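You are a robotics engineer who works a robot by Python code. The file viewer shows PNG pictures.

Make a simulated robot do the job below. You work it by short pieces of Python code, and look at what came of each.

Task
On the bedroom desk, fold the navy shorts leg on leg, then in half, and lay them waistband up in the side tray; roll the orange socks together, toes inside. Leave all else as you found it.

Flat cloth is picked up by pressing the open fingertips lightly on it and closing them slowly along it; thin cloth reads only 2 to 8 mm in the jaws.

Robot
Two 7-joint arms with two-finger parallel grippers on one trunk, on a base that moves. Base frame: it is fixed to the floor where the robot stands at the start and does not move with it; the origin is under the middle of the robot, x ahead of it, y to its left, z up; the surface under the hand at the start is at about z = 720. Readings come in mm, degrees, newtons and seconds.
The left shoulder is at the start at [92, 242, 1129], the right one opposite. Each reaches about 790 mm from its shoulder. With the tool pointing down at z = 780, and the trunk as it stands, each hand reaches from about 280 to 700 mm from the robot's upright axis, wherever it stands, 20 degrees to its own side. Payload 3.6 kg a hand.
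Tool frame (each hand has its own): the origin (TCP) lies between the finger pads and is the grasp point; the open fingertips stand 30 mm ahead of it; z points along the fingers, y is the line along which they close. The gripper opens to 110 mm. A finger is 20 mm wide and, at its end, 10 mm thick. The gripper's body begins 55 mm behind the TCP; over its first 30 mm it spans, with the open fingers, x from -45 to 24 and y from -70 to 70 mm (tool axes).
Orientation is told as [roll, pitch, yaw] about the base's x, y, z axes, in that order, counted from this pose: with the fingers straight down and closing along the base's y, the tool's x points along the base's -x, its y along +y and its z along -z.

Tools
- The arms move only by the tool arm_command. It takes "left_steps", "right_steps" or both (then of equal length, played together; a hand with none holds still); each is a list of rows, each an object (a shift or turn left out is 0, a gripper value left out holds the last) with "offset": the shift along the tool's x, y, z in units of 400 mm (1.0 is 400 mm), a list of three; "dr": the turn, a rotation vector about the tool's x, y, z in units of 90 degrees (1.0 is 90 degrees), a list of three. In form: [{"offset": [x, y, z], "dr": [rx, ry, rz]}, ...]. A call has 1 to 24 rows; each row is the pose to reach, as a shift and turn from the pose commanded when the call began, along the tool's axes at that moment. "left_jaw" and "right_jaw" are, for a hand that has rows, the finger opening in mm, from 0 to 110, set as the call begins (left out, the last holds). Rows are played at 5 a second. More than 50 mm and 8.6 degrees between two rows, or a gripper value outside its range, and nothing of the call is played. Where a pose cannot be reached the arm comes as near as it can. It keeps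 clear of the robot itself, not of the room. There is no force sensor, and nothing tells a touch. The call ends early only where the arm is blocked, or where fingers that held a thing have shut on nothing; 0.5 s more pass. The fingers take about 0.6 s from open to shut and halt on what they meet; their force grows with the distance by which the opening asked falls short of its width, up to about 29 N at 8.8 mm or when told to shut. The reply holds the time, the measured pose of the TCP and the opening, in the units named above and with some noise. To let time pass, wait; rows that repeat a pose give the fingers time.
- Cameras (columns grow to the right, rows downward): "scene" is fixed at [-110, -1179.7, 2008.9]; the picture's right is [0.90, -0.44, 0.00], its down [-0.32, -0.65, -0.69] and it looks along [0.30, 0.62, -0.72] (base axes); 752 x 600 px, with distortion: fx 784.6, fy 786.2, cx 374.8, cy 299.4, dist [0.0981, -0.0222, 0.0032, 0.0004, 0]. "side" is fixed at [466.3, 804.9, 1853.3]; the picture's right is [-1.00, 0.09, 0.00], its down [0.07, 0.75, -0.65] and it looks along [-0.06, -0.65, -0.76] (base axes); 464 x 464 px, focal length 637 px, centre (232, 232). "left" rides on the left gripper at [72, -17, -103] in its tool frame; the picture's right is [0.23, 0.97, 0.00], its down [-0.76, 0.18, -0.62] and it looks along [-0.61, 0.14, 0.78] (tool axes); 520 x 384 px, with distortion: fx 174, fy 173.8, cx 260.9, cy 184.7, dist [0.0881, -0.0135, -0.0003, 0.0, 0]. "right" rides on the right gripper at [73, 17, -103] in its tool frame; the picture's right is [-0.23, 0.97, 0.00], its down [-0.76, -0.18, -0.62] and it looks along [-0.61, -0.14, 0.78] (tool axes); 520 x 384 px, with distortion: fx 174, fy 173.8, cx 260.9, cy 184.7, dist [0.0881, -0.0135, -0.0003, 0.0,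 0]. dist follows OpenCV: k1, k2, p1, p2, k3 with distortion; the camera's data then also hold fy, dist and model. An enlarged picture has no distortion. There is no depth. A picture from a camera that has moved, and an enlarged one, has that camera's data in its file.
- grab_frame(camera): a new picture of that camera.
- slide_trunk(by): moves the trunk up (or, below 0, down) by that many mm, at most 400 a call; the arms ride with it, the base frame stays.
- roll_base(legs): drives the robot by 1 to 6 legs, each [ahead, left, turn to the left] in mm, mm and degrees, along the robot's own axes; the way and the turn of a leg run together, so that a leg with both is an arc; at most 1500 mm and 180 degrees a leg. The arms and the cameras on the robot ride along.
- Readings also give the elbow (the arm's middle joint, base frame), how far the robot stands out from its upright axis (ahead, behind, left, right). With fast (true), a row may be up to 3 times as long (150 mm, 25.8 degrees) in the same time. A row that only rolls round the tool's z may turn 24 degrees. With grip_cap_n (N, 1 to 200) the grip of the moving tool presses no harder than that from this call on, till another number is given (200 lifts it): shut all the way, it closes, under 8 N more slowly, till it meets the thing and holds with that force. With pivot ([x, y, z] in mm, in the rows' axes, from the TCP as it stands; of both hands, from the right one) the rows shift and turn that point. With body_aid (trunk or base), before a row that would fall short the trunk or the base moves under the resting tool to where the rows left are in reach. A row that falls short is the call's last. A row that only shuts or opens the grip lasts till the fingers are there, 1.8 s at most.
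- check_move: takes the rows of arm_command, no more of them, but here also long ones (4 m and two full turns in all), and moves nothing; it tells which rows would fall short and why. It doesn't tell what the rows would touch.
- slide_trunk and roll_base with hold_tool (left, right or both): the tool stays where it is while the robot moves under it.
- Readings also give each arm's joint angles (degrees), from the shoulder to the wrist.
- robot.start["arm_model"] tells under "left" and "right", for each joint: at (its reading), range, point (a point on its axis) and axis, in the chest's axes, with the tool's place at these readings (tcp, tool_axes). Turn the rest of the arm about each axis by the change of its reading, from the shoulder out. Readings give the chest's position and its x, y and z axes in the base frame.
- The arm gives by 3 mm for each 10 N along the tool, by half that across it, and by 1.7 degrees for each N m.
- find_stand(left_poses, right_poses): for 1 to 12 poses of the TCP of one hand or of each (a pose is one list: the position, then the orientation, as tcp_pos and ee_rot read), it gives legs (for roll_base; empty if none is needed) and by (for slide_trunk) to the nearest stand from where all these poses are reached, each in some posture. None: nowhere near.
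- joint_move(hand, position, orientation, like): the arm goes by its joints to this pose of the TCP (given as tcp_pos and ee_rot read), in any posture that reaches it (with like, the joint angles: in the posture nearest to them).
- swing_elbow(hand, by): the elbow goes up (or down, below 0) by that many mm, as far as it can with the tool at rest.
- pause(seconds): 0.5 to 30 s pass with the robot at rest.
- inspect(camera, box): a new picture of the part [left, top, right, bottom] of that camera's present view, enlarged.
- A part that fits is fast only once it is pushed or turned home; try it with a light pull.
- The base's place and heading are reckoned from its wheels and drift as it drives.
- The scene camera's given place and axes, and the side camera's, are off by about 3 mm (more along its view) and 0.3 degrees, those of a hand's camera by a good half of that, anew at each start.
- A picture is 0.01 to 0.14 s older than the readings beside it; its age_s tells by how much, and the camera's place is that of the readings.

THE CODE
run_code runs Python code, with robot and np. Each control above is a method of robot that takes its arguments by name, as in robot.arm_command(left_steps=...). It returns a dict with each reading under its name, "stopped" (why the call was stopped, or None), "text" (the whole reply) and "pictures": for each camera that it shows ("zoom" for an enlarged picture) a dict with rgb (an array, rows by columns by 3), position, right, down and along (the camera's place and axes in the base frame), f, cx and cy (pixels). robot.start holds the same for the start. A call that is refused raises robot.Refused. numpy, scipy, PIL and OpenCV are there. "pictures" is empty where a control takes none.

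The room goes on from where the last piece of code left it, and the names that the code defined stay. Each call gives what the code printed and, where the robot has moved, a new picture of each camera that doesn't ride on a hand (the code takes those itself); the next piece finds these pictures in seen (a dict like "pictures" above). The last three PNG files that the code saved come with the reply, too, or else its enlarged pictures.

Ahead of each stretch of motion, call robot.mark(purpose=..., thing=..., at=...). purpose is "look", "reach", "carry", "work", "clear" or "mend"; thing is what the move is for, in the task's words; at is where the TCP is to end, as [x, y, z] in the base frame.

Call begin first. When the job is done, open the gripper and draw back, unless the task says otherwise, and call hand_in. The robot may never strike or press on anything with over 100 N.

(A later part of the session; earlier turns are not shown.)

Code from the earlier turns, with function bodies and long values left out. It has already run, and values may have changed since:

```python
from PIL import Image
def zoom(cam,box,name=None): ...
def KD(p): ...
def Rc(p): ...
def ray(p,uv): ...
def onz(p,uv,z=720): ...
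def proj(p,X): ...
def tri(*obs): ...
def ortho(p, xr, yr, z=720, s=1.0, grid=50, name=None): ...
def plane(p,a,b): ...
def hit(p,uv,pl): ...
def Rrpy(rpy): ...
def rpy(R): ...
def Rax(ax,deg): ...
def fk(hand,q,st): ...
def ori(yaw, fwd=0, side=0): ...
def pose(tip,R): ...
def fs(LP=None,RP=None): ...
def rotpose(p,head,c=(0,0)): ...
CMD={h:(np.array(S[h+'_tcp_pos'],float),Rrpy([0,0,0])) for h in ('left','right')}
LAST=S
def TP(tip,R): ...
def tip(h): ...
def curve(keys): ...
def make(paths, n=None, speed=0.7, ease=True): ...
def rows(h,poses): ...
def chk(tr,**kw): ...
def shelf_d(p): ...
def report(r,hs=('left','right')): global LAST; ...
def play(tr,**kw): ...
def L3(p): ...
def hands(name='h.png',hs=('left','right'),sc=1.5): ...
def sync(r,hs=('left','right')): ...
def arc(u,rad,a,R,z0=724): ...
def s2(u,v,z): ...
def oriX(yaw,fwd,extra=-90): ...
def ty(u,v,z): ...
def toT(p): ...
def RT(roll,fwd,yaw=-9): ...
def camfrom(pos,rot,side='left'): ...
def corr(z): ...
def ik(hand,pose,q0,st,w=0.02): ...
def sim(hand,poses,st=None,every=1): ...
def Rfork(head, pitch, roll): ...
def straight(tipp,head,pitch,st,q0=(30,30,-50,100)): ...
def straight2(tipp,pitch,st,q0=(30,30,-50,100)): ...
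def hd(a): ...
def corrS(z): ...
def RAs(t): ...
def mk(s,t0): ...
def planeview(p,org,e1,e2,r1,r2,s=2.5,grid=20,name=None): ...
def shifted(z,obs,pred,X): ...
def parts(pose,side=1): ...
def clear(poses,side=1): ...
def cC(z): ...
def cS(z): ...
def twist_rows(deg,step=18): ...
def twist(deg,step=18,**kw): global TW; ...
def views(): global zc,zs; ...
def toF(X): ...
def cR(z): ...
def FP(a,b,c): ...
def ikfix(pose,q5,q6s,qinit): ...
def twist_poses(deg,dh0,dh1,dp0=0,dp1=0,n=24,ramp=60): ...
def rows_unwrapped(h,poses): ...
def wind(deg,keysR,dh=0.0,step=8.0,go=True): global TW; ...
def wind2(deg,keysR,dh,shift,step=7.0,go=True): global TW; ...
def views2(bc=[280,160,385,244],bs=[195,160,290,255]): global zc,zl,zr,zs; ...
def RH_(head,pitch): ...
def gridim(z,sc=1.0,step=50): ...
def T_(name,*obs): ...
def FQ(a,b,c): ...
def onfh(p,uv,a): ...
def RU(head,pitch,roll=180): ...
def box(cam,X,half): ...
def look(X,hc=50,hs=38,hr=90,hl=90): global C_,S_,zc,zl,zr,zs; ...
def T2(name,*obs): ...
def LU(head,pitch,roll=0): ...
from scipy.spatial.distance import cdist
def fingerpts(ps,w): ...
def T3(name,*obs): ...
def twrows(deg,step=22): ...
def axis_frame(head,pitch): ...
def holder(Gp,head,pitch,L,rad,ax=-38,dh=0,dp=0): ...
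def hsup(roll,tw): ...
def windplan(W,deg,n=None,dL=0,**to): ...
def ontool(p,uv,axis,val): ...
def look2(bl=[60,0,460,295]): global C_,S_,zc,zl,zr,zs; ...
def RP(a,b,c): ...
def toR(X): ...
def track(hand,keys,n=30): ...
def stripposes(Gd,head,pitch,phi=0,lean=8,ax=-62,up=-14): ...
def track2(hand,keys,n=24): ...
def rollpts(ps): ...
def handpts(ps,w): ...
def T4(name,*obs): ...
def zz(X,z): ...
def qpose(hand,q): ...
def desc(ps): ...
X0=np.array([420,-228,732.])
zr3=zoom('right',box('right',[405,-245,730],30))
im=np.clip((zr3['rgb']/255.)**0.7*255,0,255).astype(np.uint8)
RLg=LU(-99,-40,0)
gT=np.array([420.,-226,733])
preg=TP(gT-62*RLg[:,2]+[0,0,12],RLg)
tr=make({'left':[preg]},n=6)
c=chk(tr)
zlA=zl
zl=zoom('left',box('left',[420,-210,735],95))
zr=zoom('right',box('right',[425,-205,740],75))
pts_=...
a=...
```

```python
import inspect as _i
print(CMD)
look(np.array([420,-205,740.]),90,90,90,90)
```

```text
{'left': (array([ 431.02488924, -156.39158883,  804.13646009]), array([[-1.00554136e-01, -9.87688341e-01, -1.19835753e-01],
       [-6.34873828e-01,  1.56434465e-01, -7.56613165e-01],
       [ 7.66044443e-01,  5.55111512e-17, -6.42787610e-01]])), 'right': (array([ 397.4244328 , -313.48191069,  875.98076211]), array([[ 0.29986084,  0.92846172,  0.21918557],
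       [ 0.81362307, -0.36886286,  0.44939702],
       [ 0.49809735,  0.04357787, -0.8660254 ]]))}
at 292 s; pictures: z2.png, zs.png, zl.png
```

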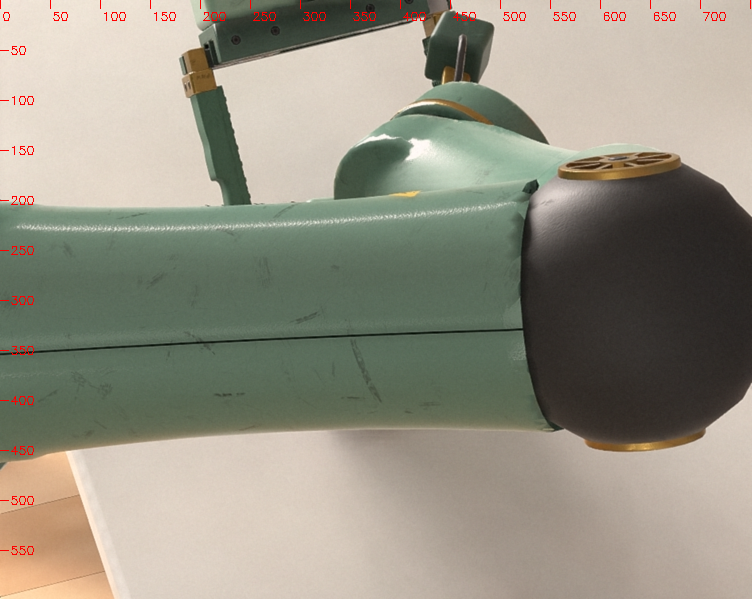

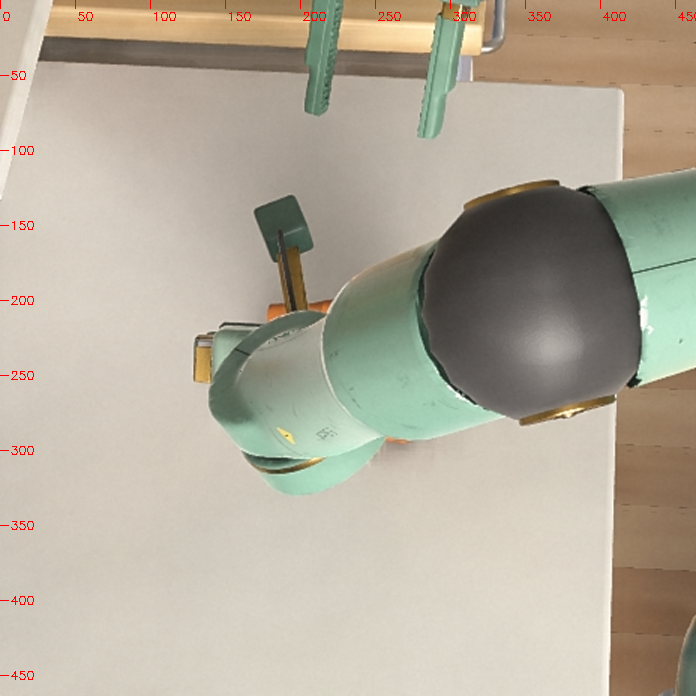

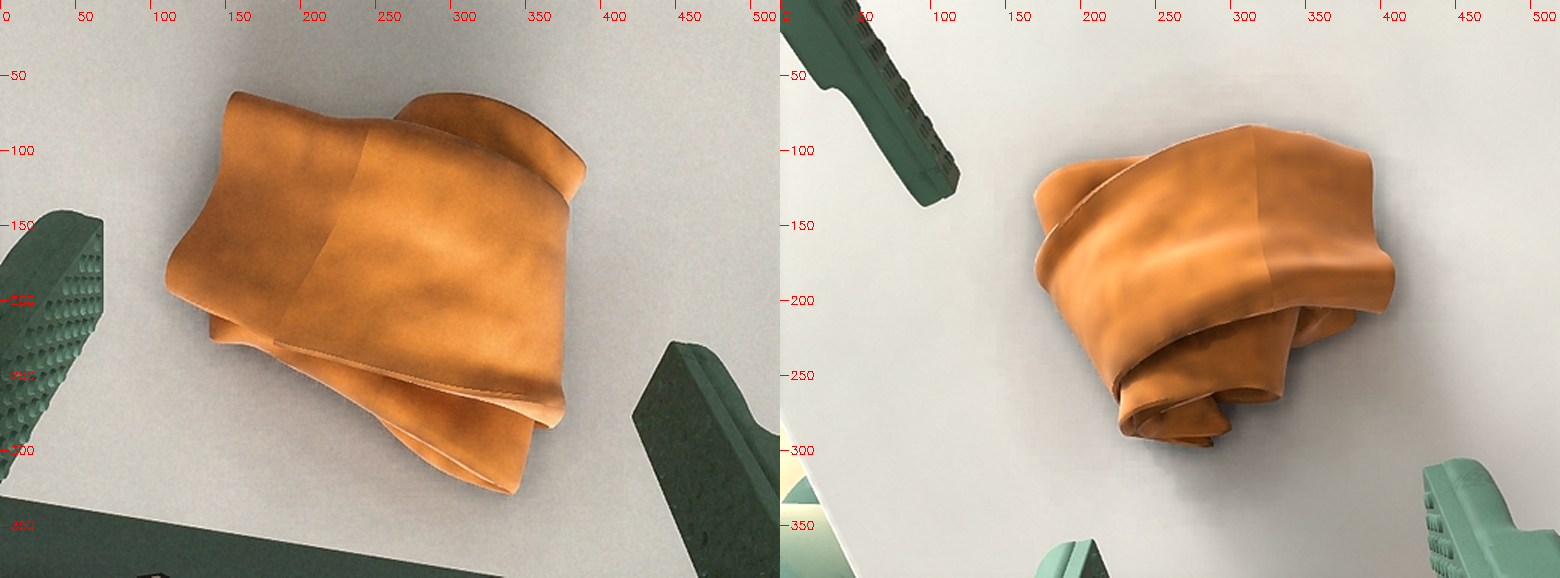

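```python
gT=np.array([410,-225,733.])
keys=[TP([415,-212,780],RLg),TP([411,-223,760],RLg),TP(gT,RLg)]
tr=make({'left':keys},n=8)
sim('left',tr['left'],every=2); print(clear(tr['left'],-1))
from scipy.spatial.distance import cdist
print(min(cdist(handpts(p,96),handpts(CMD['right'],60)).min() for p in tr['left']))
r=chk(tr)
if 'every row is in reach' in r['text']:
    robot.mark(purpose='mend',thing='orange socks (hold the roll to tuck the toes in)',at=[float(v) for v in keys[-1][0]])
    play(tr,left_jaw=96)
    look(np.array([415,-205,740.]),90,90,90,90)
```

```text
0 [ 110.   17. -144.   95. -147.  -27.   56.] e 0.0 elb [ 363.  138. 1151.] wr [451. -21. 926.] shelf 151
2 [ 109.   15. -143.   96. -146.  -23.   55.] e 0.0 elb [ 366.  127. 1145.] wr [443. -42. 923.] shelf 155
4 [ 105.   14. -141.   93. -147.  -21.   53.] e 0.0 elb [ 369.  116. 1126.] wr [438. -56. 904.] shelf 158
6 [ 101.   13. -141.   90. -147.  -22.   52.] e 0.0 elb [ 369.  112. 1106.] wr [437. -58. 882.] shelf 159
7 [ 100.   12. -141.   89. -147.  -22.   52.] e 0.0 elb [ 368.  110. 1099.] wr [436. -59. 874.] shelf 159
('shelf', (111, 0, 'wrist'), 'desk', (24, 7, 'box'))
92.95118248140433
every row is in reach
left tcp [ 414.  -202.2  752.8] rot [-0.4, 50.0, 80.8] tip [ 410.5 -224.9  733.5] err [0.4 0.1 0.5] [-0.  -0.3  0.1] w 96.0 elb [368.1, 109.9, 1100.9] q [100.3, 12.4, -141.2, 89.2, -145.7, -21.6, 50.0]
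t 293.6 base [-30.0, -184.2, 0.2] chest [42.7, -182.8, 1133.6]
["left joints allow a turn about the tool's z of: [230.0, -130.0]"]
at 294 s; pictures: scene, side, z2.png, zs.png, zl.png
```

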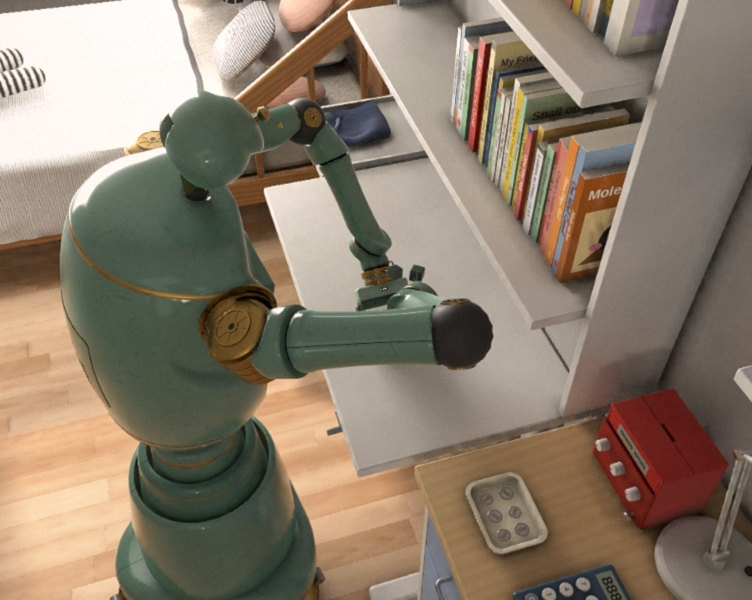

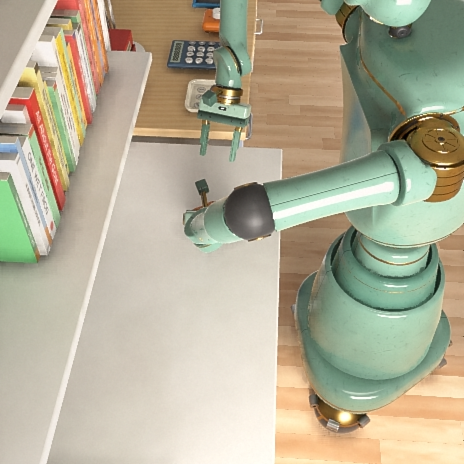

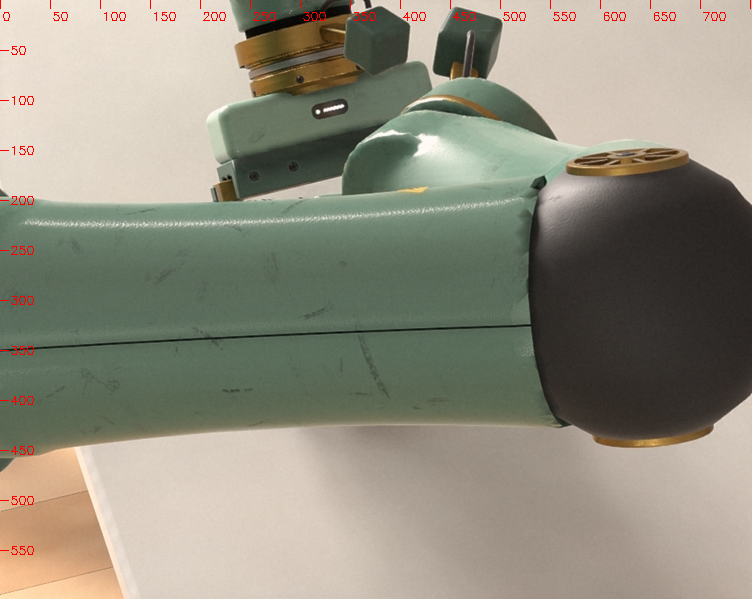

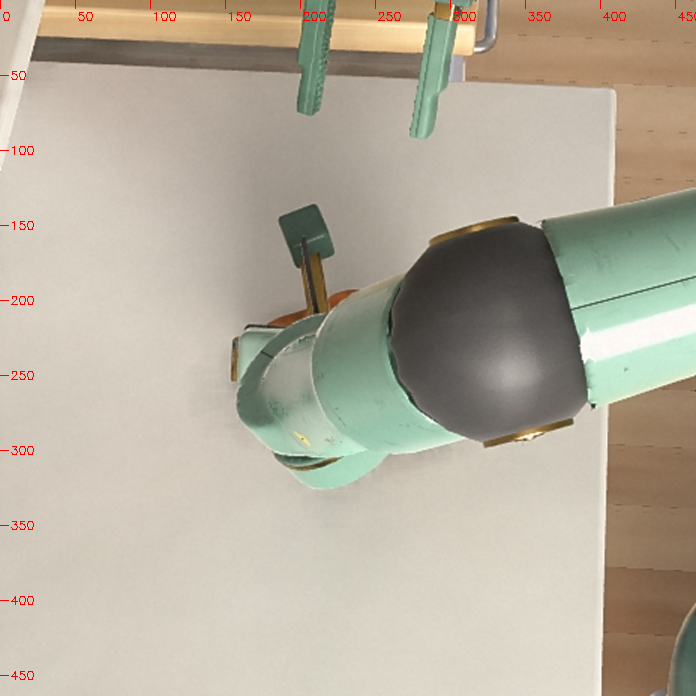

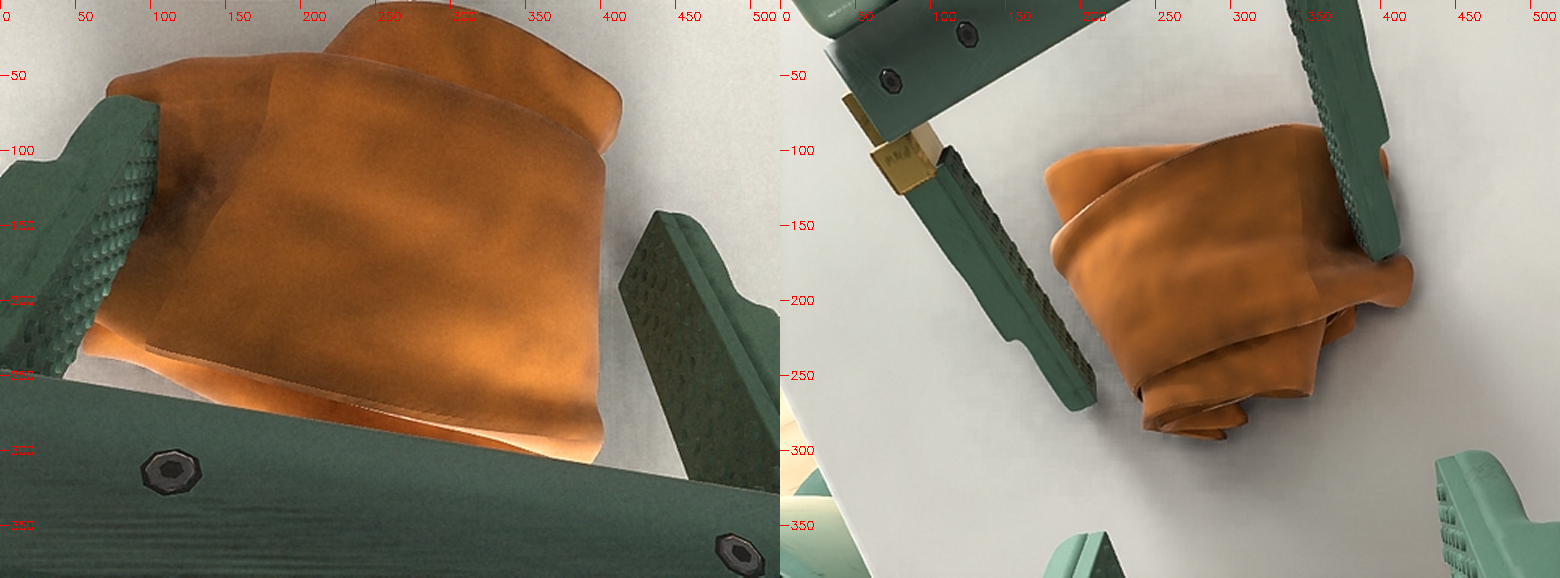

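```python
robot.mark(purpose='mend',thing='orange socks (hold the roll to tuck the toes in)',at=[float(v) for v in CMD['left'][0]])
play({'left':[CMD['left']]},left_jaw=58,grip_cap_n=14)
look(np.array([410,-205,740.]),90,90,70,110)
```

```text
left tcp [ 414.  -202.7  752. ] rot [-0.4, 50.2, 80.9] tip [ 410.6 -225.5  732.8] err [ 0.4 -0.4 -0.3] [-0.2 -0.2  0.2] w 57.9 elb [368.0, 110.0, 1100.1] q [100.1, 12.5, -141.1, 89.1, -145.5, -21.5, 49.7]
t 295.5 base [-30.0, -184.2, 0.2] chest [42.7, -182.7, 1133.6]
["left joints allow a turn about the tool's z of: [230.0, -130.0]"]
at 296 s; pictures: scene, side, z2.png, zs.png, zl.png
```

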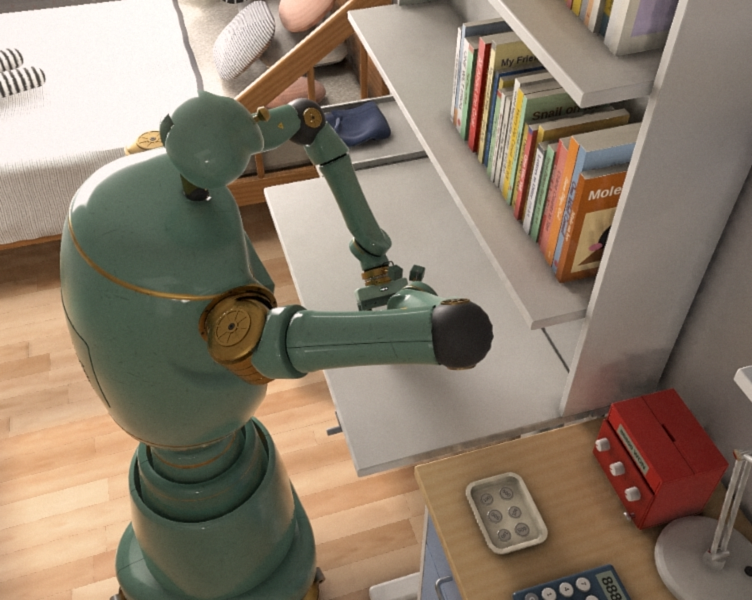

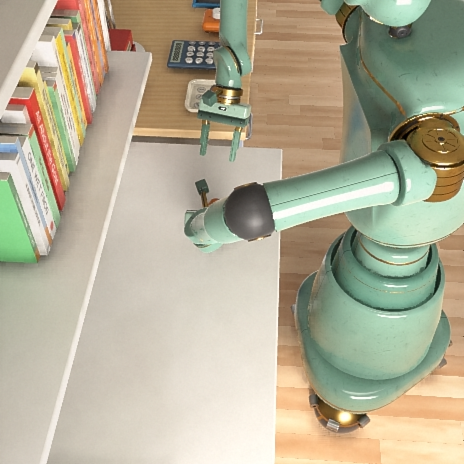

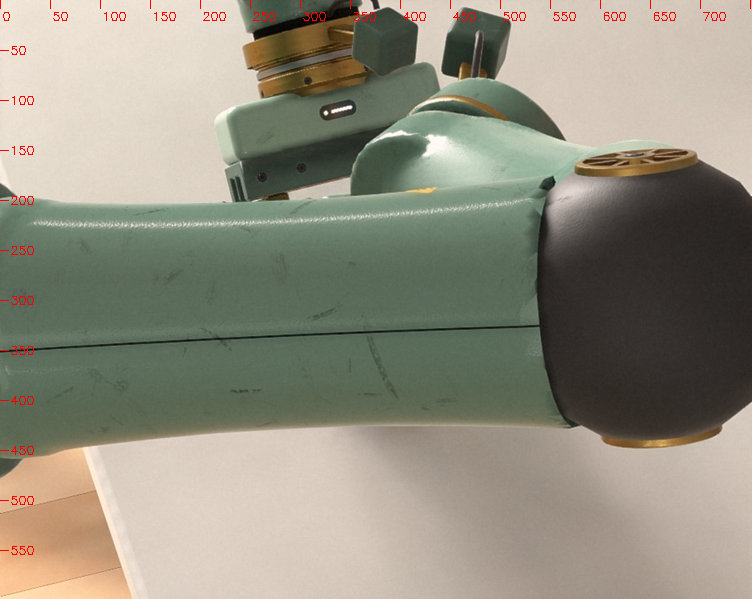

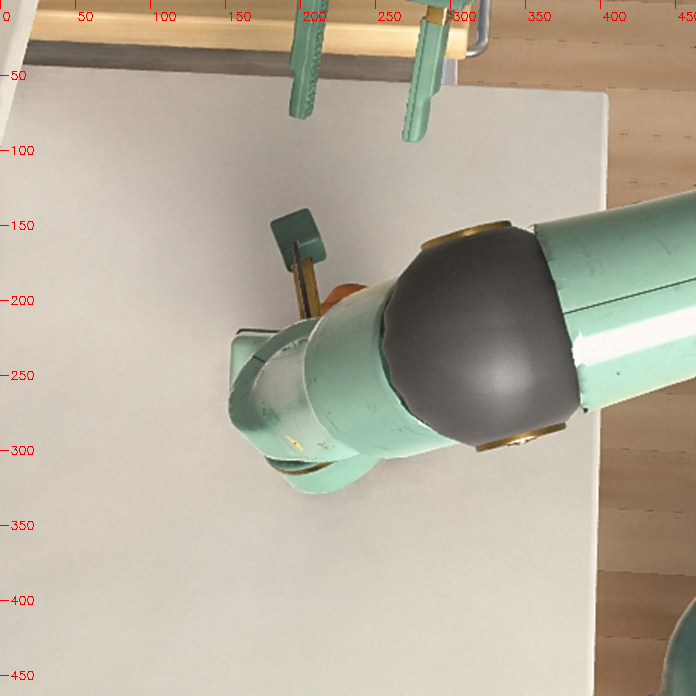

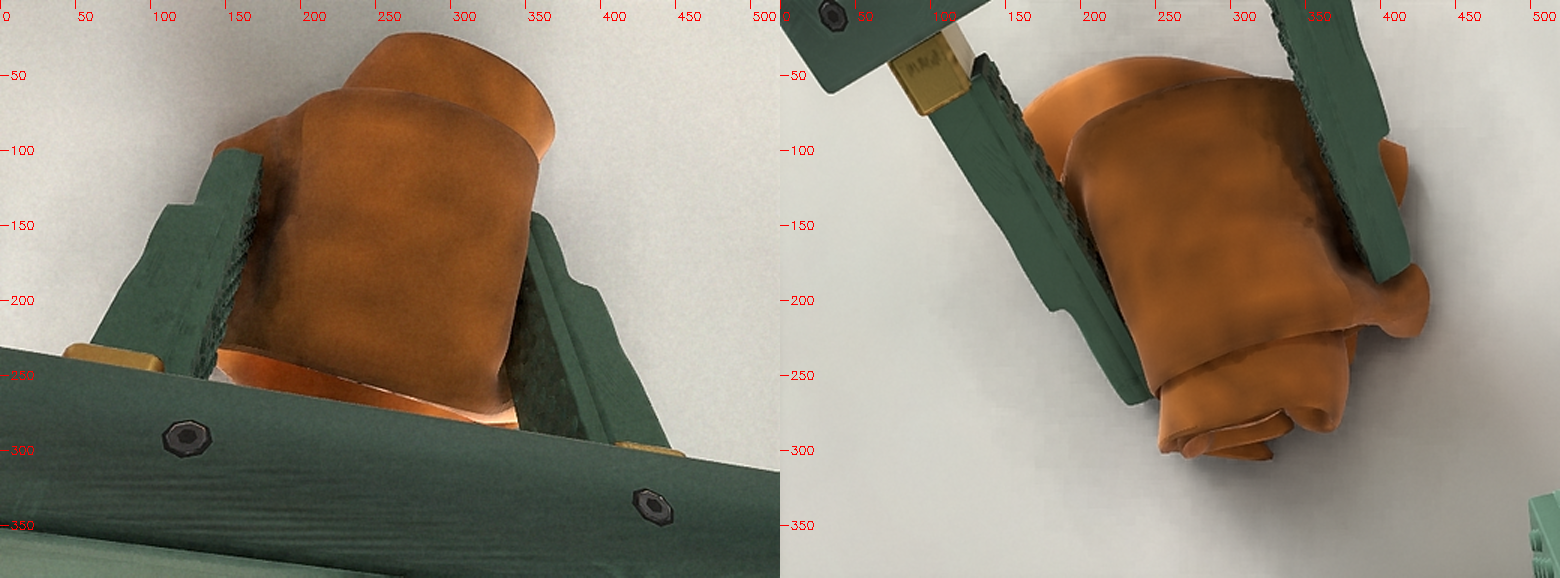

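```python
zr=zoom('right',box('right',np.array([420,-225,745.]),50)); zl=zoom('left',box('left',np.array([408,-215,745.]),100))
Image.fromarray(gridim(zr,2.5)).save('a.png'); Image.fromarray(gridim(zl,2.5)).save('b.png')
print(zr['position'],zl['position'])
```

```text
[ 411.6 -306.1 1003.1] [ 435.8 -172.6  873.8]
at 296 s; pictures: a.png, b.png
```

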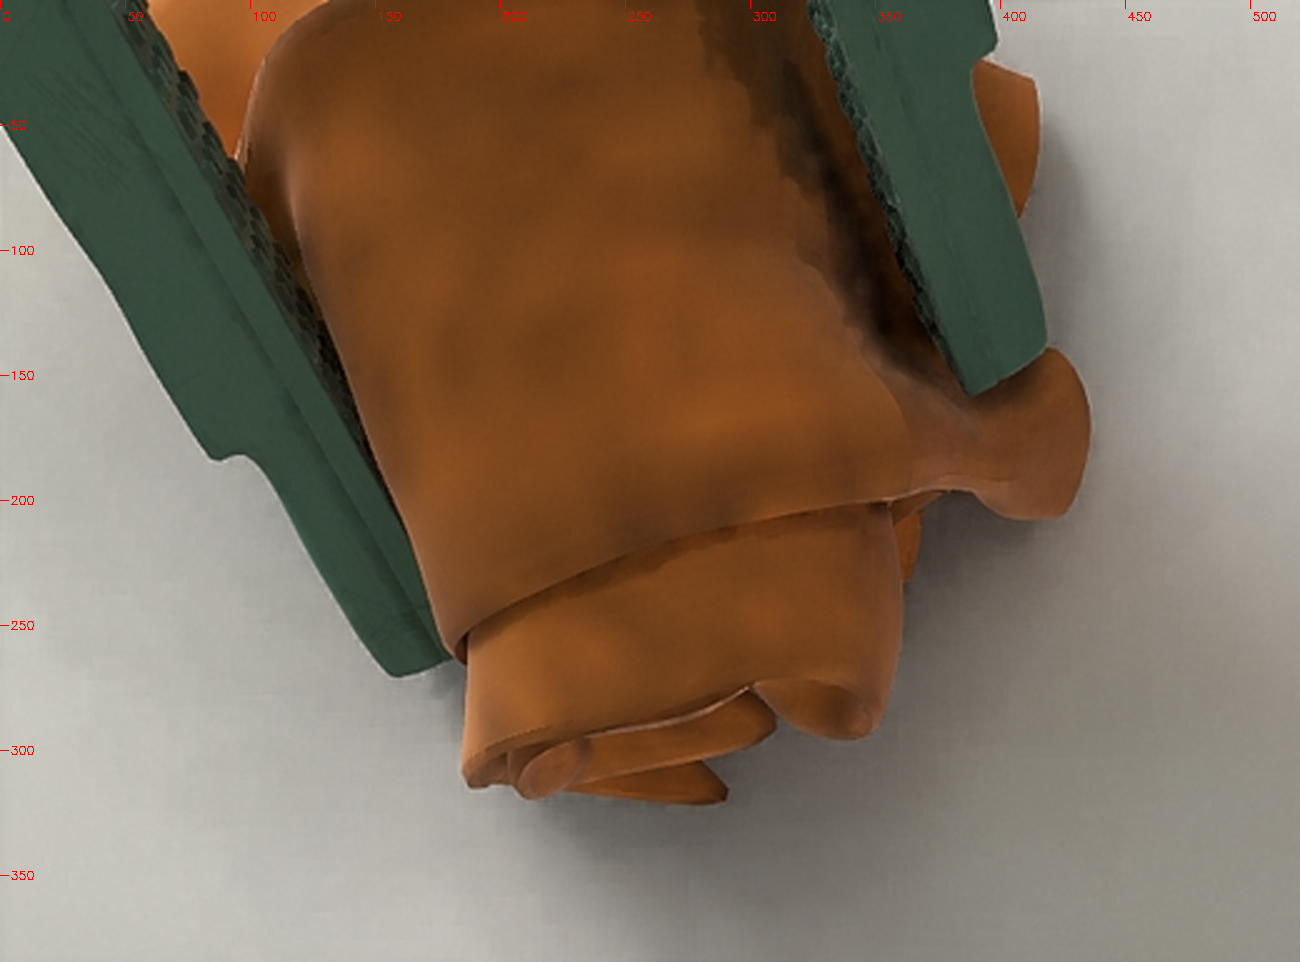

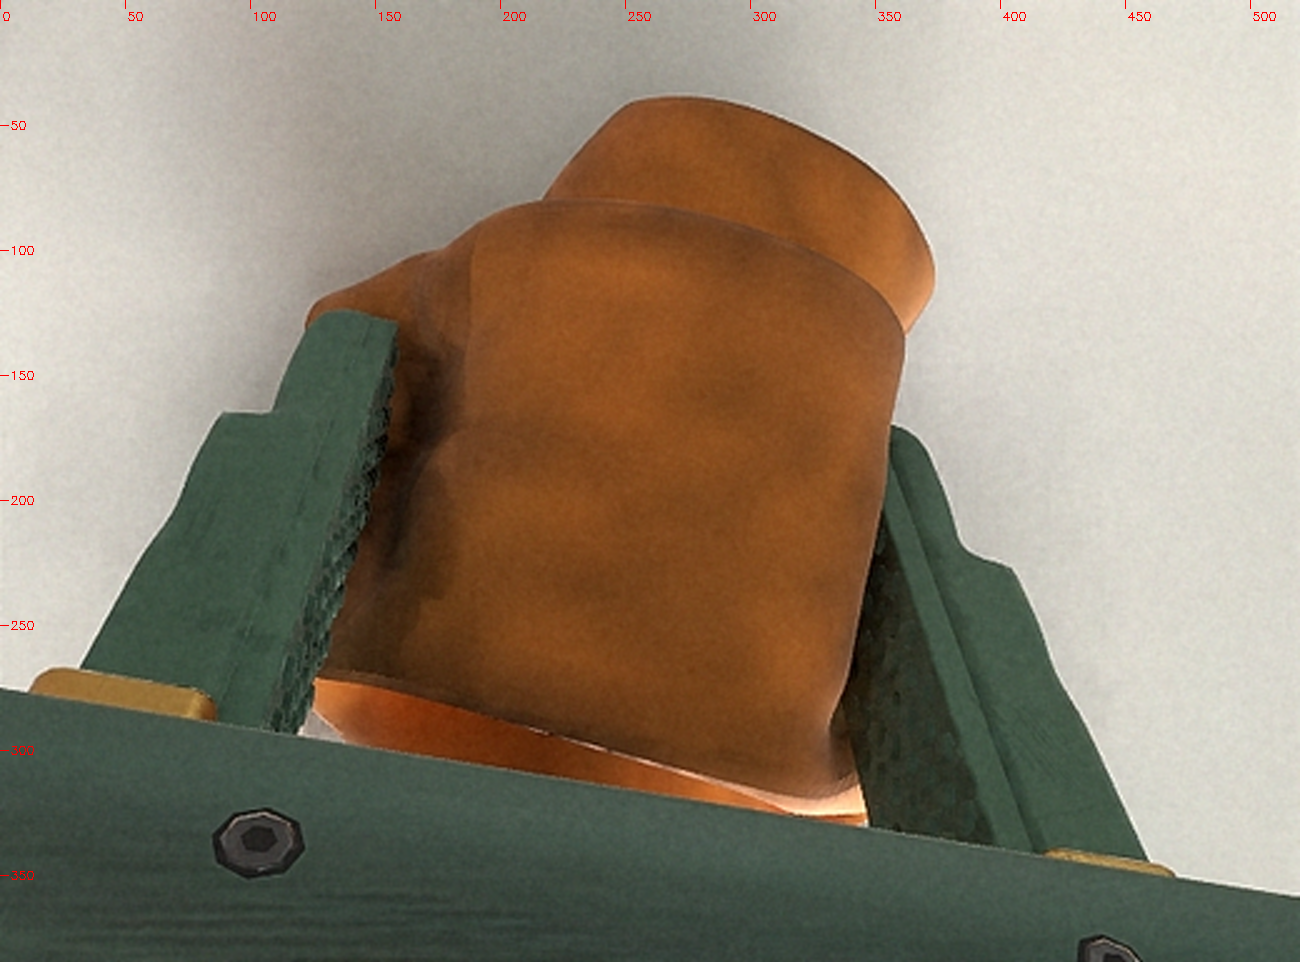

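```python
pL,RL_=np.array(LAST['left_tcp_pos']),Rrpy(LAST['left_ee_rot'])
def fcorn(p,R,w): return {(s,a,b):p+R@[a,s*(w/2+b),30] for s in(-1,1) for a in(-10,10) for b in(0,10)}
fc=fcorn(pL,RL_,58)
for k,v in fc.items(): print(k,v.round(1),proj(zr,v).round(),proj(zl,v).round())
# far finger top corners in right zoom: inner (389,158), outer (418,137); near finger: outer (158,270), inner (181,264)
for nm,uv,k in [('far in',(389,158),(-1,10,0)),('far out',(418,137),(-1,10,10)),('near out',(158,270),(1,10,10))]:
    X=onz(zr,uv,fc[k][2]); print(nm,X.round(1),(X-fc[k]).round(1))
pts={'turn1 near corner':(187,312),'turn1 far':(340,294),'turn1 mid':(300,274),'horn up':(309,287),'horn low':(290,319),'blob':(215,315),'outer near':(182,262),'outer mid':(270,215),'outer far':(355,200),'cuff':(430,195)}
for nm,uv in pts.items(): print(nm,[onz(zr,uv,z)[:2].round().tolist() for z in (725,740,755,770)])
```

```text
(-1, -10, 0) [ 440.2 -223.6  725.2] [328. 169.] [154. 180.]
(-1, -10, 10) [ 450.1 -225.1  725.3] [360. 153.] [124. 174.]
(-1, 10, 0) [ 438.2 -236.2  740.6] [343. 196.] [161. 124.]
(-1, 10, 10) [ 448.1 -237.8  740.7] [376. 179.] [128. 117.]
(1, -10, 0) [ 382.9 -214.7  725. ] [149. 259.] [322. 214.]
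(1, -10, 10) [ 373.  -213.2  724.9] [119. 274.] [349. 219.]
(1, 10, 0) [ 380.9 -227.4  740.4] [153. 290.] [342. 163.]
(1, 10, 10) [ 371.  -225.9  740.3] [122. 305.] [372. 170.]
far in [ 453.8 -235.1  740.6] [15.6  1.1  0. ]
far out [ 463.  -235.   740.7] [14.9  2.7  0. ]
near out [ 385.  -223.7  740.3] [14.   2.1  0. ]
turn1 near corner [[384.0, -234.0], [385.0, -238.0], [387.0, -241.0], [388.0, -245.0]]
turn1 far [[424.0, -254.0], [424.0, -257.0], [423.0, -260.0], [422.0, -263.0]]
turn1 mid [[418.0, -243.0], [417.0, -247.0], [417.0, -250.0], [417.0, -253.0]]
horn up [[418.0, -248.0], [418.0, -251.0], [417.0, -254.0], [417.0, -257.0]]
horn low [[408.0, -252.0], [409.0, -255.0], [409.0, -258.0], [409.0, -261.0]]
blob [[390.0, -239.0], [392.0, -243.0], [393.0, -246.0], [394.0, -250.0]]
outer near [[391.0, -221.0], [392.0, -226.0], [393.0, -230.0], [394.0, -235.0]]
outer mid [[419.0, -225.0], [419.0, -229.0], [419.0, -233.0], [418.0, -238.0]]
outer far [[442.0, -235.0], [441.0, -239.0], [439.0, -243.0], [437.0, -247.0]]
cuff [[461.0, -246.0], [458.0, -249.0], [455.0, -252.0], [453.0, -256.0]]
at 296 s; pictures: none, as the robot has not moved
```

```python
OFF=np.array([15,2,0.])
zl2=dict(zl); zl2['position']=np.array(zl['position'])+OFF
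for nm,a,b in [('near corner',(187,312),(372,108)),('far',(340,294),(255,40)),('mid',(300,274),(285,39)),('outer near',(182,262),(361,130)),('outer far',(355,200),(188,92)),('cuff',(430,195),(126,122))]:
    print(nm,tri((zr,a),(zl2,b)))
RRp=RU(66,-38,-180); aP=np.array([np.cos(np.radians(66)),np.sin(np.radians(66)),0])
E=np.array([403,-247,736.])
keys=[TP(E-48*aP+[0,0,45],RU(65,-46,-182)),TP(E-27*aP,RRp)]
tr=make({'right':keys},n=9)
sim('right',tr['right'],every=2); print(clear(tr['right'],1))
Ls=(CMD['left'][0]+OFF,CMD['left'][1])
print(min(cdist(handpts(p,16),handpts(Ls,58)).min() for p in tr['right']))
end=TP(E+32*aP,RRp); print('end',cdist(handpts(end,16),handpts(Ls,58)).min()); sim('right',[keys[-1],end])
r=chk(tr)
```

```text
near corner (array([ 387.4, -240.4,  748.6]), [1.3, 1.3])
far (array([ 424.6, -259.3,  749.4]), [1.3, 1.3])
mid (array([ 418.4, -251.9,  761.5]), [1.4, 1.4])
outer near (array([ 393.9, -230.3,  753.5]), [1.2, 1.2])
outer far (array([ 442.7, -241.2,  747.2]), [3.0, 3.0])
cuff (array([ 463.9, -244.5,  718.1]), [2.0, 2.0])
0 [ 125.   44. -141.  131.   64.  -28. -140.] e 0.0 elb [ 291. -625. 1206.] wr [ 349. -403. 1029.] shelf 192
2 [ 113.   50. -136.  131.   50.  -29. -135.] e 0.0 elb [ 279. -650. 1154.] wr [ 332. -415.  993.] shelf 206
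4 [  98.   55. -128.  128.   35.  -26. -133.] e 0.0 elb [ 261. -666. 1101.] wr [ 320. -427.  948.] shelf 216
6 [  84.   56. -119.  122.   23.  -19. -132.] e 0.0 elb [ 247. -667. 1058.] wr [ 318. -432.  904.] shelf 218
8 [  74.   54. -111.  117.   16.  -14. -132.] e 0.0 elb [ 240. -661. 1026.] wr [ 321. -430.  871.] shelf 215
('shelf', (105, 0, 'b+'), 'desk', (22, 8, 'box'))
36.11882790429819
end 3.5723466927756036
0 [  70.   55. -107.  117.   25.  -15. -142.] e 0.0 elb [ 232. -663. 1018.] wr [ 321. -430.  872.] shelf 215
1 [  71.   45. -104.  112.   28.  -21. -138.] e 0.0 elb [ 267. -623. 1000.] wr [ 345. -376.  871.] shelf 199
every row is in reach
at 296 s; pictures: scene, side
```

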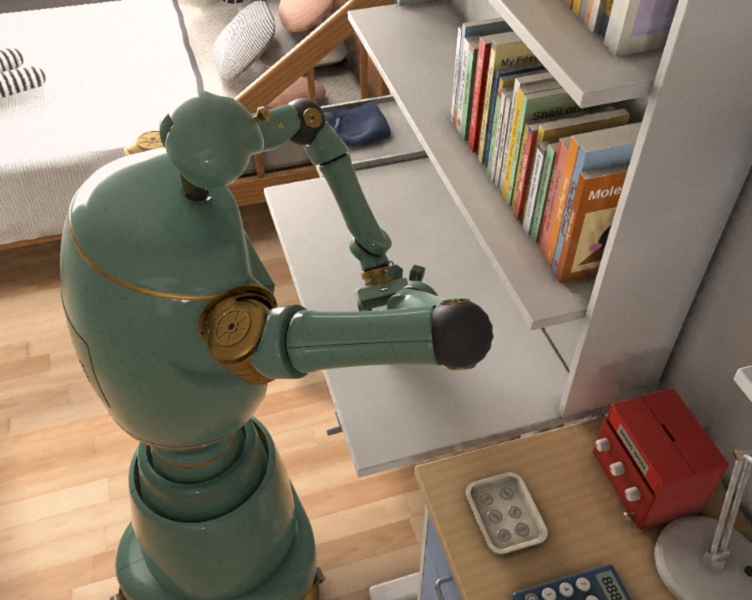

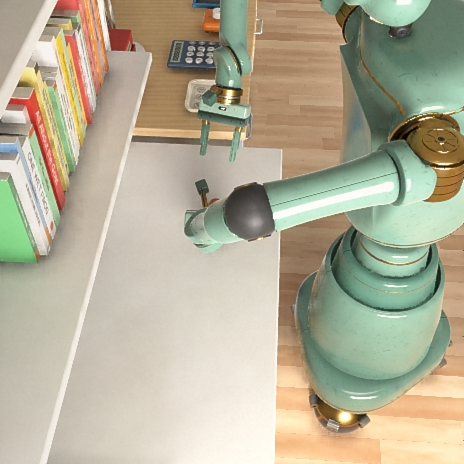

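```python
robot.mark(purpose='mend',thing='orange socks (tuck the toes in)',at=[float(v) for v in keys[-1][0]])
play(tr,right_jaw=14,grip_cap_n=200)
zr=zoom('right',box('right',np.array([415,-235,745.]),85)); zl=zoom('left',box('left',np.array([400,-225,745.]),100))
Image.fromarray(gridim(zr,2.2)).save('a.png'); Image.fromarray(gridim(zl,2.2)).save('b.png')
```

```text
right tcp [ 382.9 -292.6  754.8] rot [-0.1, 52.1, -114.0] tip [ 392.5 -271.   736.4] err [0.5 0.7 0.3] [0.1 0.  0.1] w 14.1 elb [238.1, -662.2, 1023.9] q [73.0, 54.5, -110.1, 116.7, 18.2, -14.6, -134.0]
t 297.7 base [-30.0, -184.2, 0.2] chest [42.9, -182.8, 1133.4]
["right joints allow a turn about the tool's z of: [360.0, -120.0]"]
at 298 s; pictures: scene, side, a.png, b.png
```

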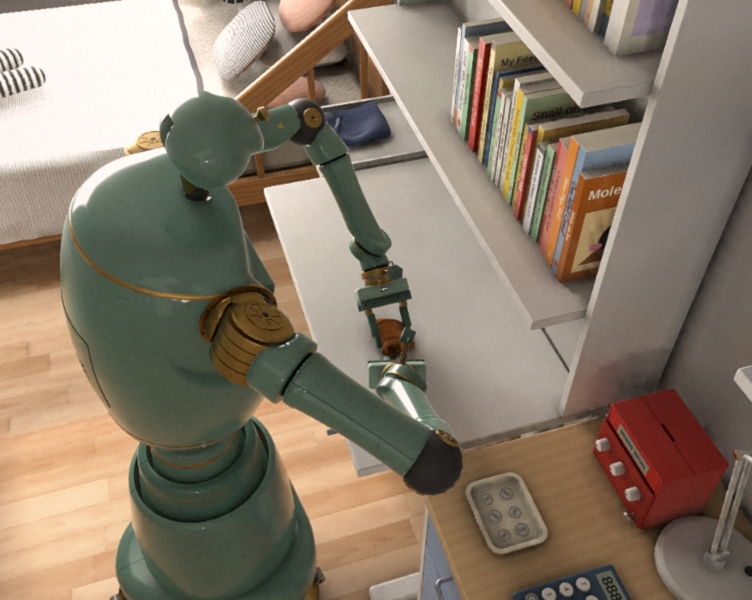

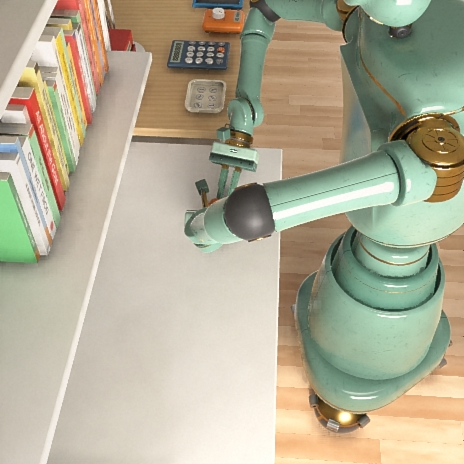

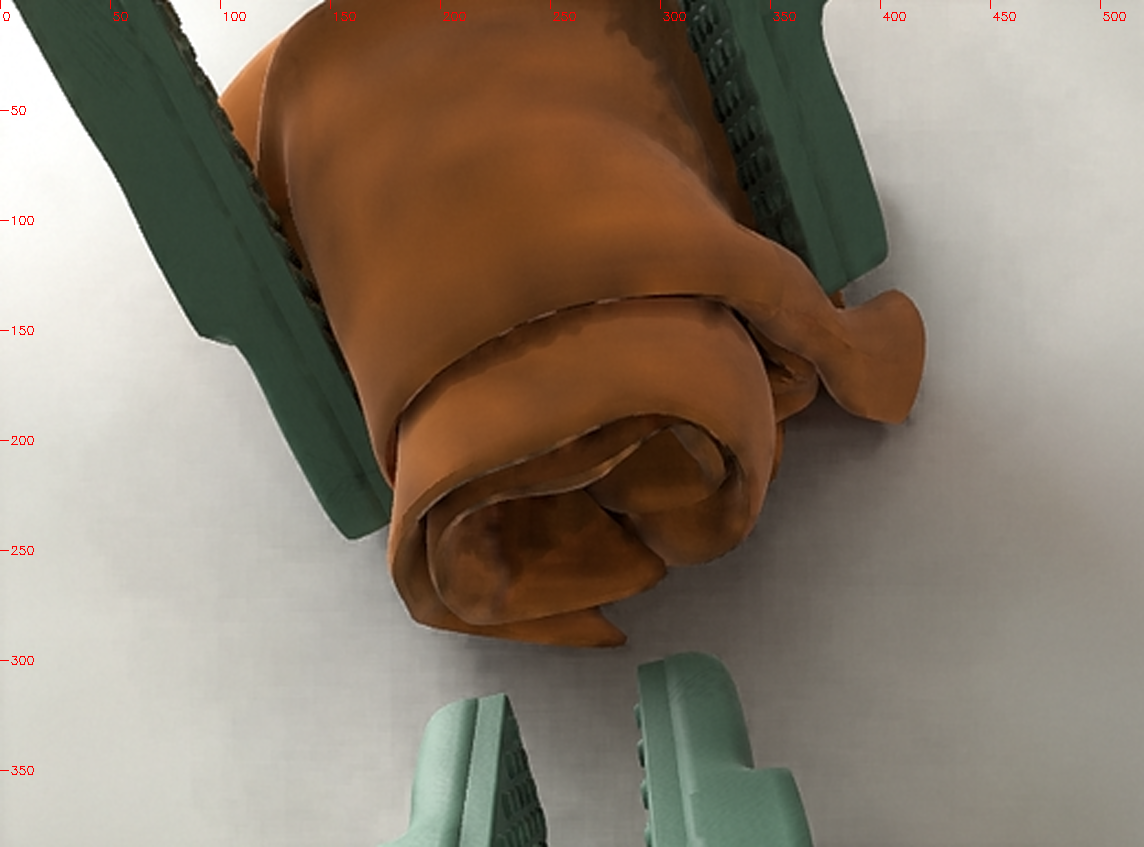

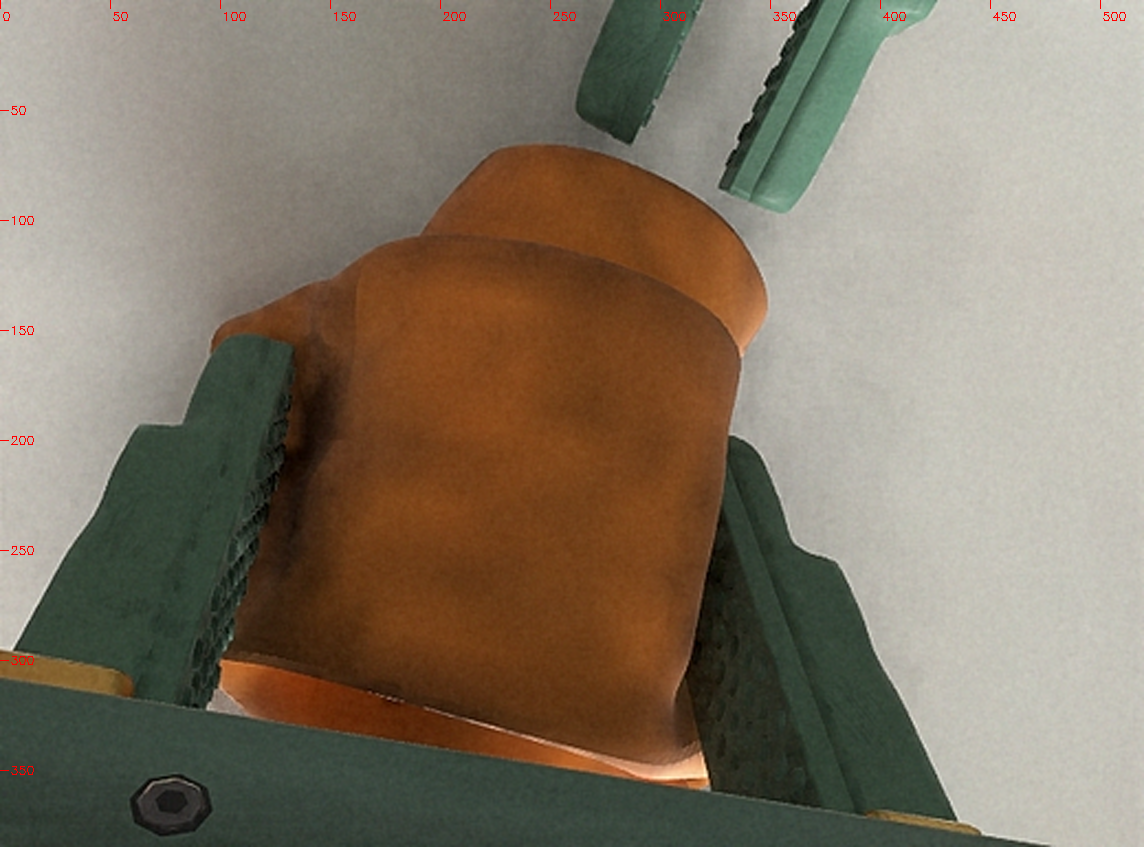

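```python
zr1=zr
for nm,uv in {'horn up':(302,260),'horn low':(284,290),'near corner':(178,245),'near low':(190,284),'inner near low':(215,283),'far corner':(345,235),'far low':(315,256),'mid top':(290,188),'outer near':(178,218),'outer top':(290,134)}.items(): print(nm,[onz(zr,uv,z)[:2].round(1).tolist() for z in (722,730,738,746,754,762)])
for k,v in fc.items(): print(k,(v+OFF).round(1),proj(zr,v+OFF).round())
for nm,uv,k in [('far in',(380,133),(-1,10,0)),('far out',(403,117),(-1,10,10)),('near out',(157,245),(1,10,10))]:
    X=onz(zr,uv,fc[k][2]); print(nm,X.round(1),(X-fc[k]).round(1))
pR,RR_=np.array(LAST['right_tcp_pos']),Rrpy(LAST['right_ee_rot'])
for k,v in fcorn(pR,RR_,14).items(): print(k,v.round(1),proj(zr,v).round(),proj(zl,v-OFF).round())
```

```text
horn up [[417.3, -247.6], [415.5, -252.0], [413.7, -256.4], [411.8, -260.8], [410.0, -265.3], [408.2, -269.7]]
horn low [[407.2, -252.7], [405.9, -256.9], [404.6, -261.0], [403.3, -265.2], [402.0, -269.3], [400.7, -273.5]]
near corner [[387.8, -217.5], [387.5, -223.4], [387.2, -229.4], [386.9, -235.4], [386.6, -241.4], [386.3, -247.4]]
near low [[383.9, -232.2], [383.8, -237.4], [383.7, -242.7], [383.7, -247.9], [383.6, -253.1], [383.5, -258.3]]
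inner near low [[390.8, -237.1], [390.3, -242.0], [389.9, -247.0], [389.4, -252.0], [389.0, -256.9], [388.5, -261.9]]
far corner [[432.7, -248.7], [430.0, -253.1], [427.4, -257.4], [424.8, -261.8], [422.2, -266.1], [419.5, -270.5]]
far low [[421.3, -249.0], [419.3, -253.3], [417.2, -257.6], [415.2, -262.0], [413.2, -266.3], [411.1, -270.7]]
mid top [[428.3, -223.4], [425.9, -229.1], [423.5, -234.8], [421.1, -240.5], [418.7, -246.1], [416.3, -251.8]]
outer near [[392.8, -208.7], [392.3, -215.1], [391.7, -221.6], [391.2, -228.0], [390.6, -234.4], [390.1, -240.9]]
outer top [[439.5, -206.1], [436.5, -212.7], [433.5, -219.3], [430.6, -225.8], [427.6, -232.4], [424.6, -239.0]]
(-1, -10, 0) [ 455.2 -221.6  725.2] [356. 130.]
(-1, -10, 10) [ 465.1 -223.1  725.3] [385. 115.]
(-1, 10, 0) [ 453.2 -234.2  740.6] [374. 122.]
(-1, 10, 10) [ 463.1 -235.8  740.7] [407. 106.]
(1, -10, 0) [ 397.9 -212.7  725. ] [194. 212.]
(1, -10, 10) [ 388.  -211.2  724.9] [167. 226.]
(1, 10, 0) [ 395.9 -225.4  740.4] [193. 214.]
(1, 10, 10) [ 386.  -223.9  740.3] [163. 230.]
far in [ 452.3 -238.3  740.6] [14.1 -2.   0. ]
far out [ 460.2 -238.2  740.7] [12.1 -0.4  0. ]
near out [ 382.  -227.1  740.3] [11.  -1.2  0. ]
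(-1, -10, 0) [ 383.6 -273.7  728.5] [251. 378.] [332.  81.]
(-1, -10, 10) [ 374.4 -269.7  728.5] [218. 384.] [356.  93.]
(-1, 10, 0) [ 388.6 -262.5  744.3] [234. 316.] [338.  82.]
(-1, 10, 10) [ 379.4 -258.4  744.3] [198. 324.] [365.  95.]
(1, -10, 0) [ 396.4 -279.4  728.5] [299. 368.] [298.  63.]
(1, -10, 10) [ 405.5 -283.5  728.5] [333. 362.] [273.  51.]
(1, 10, 0) [ 401.4 -268.2  744.3] [285. 305.] [300.  62.]
(1, 10, 10) [ 410.5 -272.2  744.2] [322. 297.] [273.  48.]
at 298 s; pictures: none, as the robot has not moved
```

```python
OFF=np.array([12,-1,0.])
R2=RU(66,-34,-180); R3=RU(68,-34,-180)
keys=[TP([397.5,-260,731.5],R2),TP([404,-246,731.5],R2),TP([414,-230,734.5],R3)]
tr=make({'right':keys},n=9)
Ls=(CMD['left'][0]+OFF,CMD['left'][1])
print([round(cdist(handpts(p,14),handpts(Ls,58)).min()) for p in tr['right']]); print(clear(tr['right'],1))
print([round(min((p[0]+p[1]@[-45,0,-55])[2],(p[0]+p[1]@[-10,0,30])[2]),1) for p in tr['right']],[round((p[0]+p[1]@[-45,0,-55])[2],1) for p in tr['right']])
r=chk(tr)
if 'every row is in reach' in r['text']:
    robot.mark(purpose='work',thing='orange socks (tuck the toes in)',at=[float(v) for v in keys[-1][0]])
    play(tr)
    zr=zoom('right',box('right',np.array([420,-220,745.]),95)); zl=zoom('left',box('left',np.array([405,-215,745.]),100))
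    Image.fromarray(gridim(zr,2.2)).save('a.png'); Image.fromarray(gridim(zl,2.2)).save('b.png')
```

```text
[32, 29, 25, 20, 12, 5, 2, 5, 5]
('shelf', (158, 8, 'cam'), 'desk', (9, 3, 'box'))
[np.float64(726.5), np.float64(724.7), np.float64(723.4), np.float64(723.2), np.float64(723.2), np.float64(723.2), np.float64(724.0), np.float64(725.2), np.float64(726.2)] [np.float64(750.1), np.float64(746.7), np.float64(743.5), np.float64(741.7), np.float64(741.7), np.float64(741.8), np.float64(742.5), np.float64(743.7), np.float64(744.7)]
every row is in reach
right tcp [ 404.7 -252.7  751. ] rot [-0.3, 56.0, -112.1] tip [ 413.9 -229.6  734.2] err [ 0.   0.4 -0.3] [0.1 0.2 0.1] w 14.1 elb [260.0, -633.1, 1005.1] q [71.3, 47.2, -107.3, 109.7, 15.8, -10.4, -133.2]
t 299.8 base [-30.0, -184.2, 0.2] chest [42.8, -182.9, 1133.4]
["right joints allow a turn about the tool's z of: [360.0, -140.0]"]
at 300 s; pictures: scene, side, a.png, b.png
```

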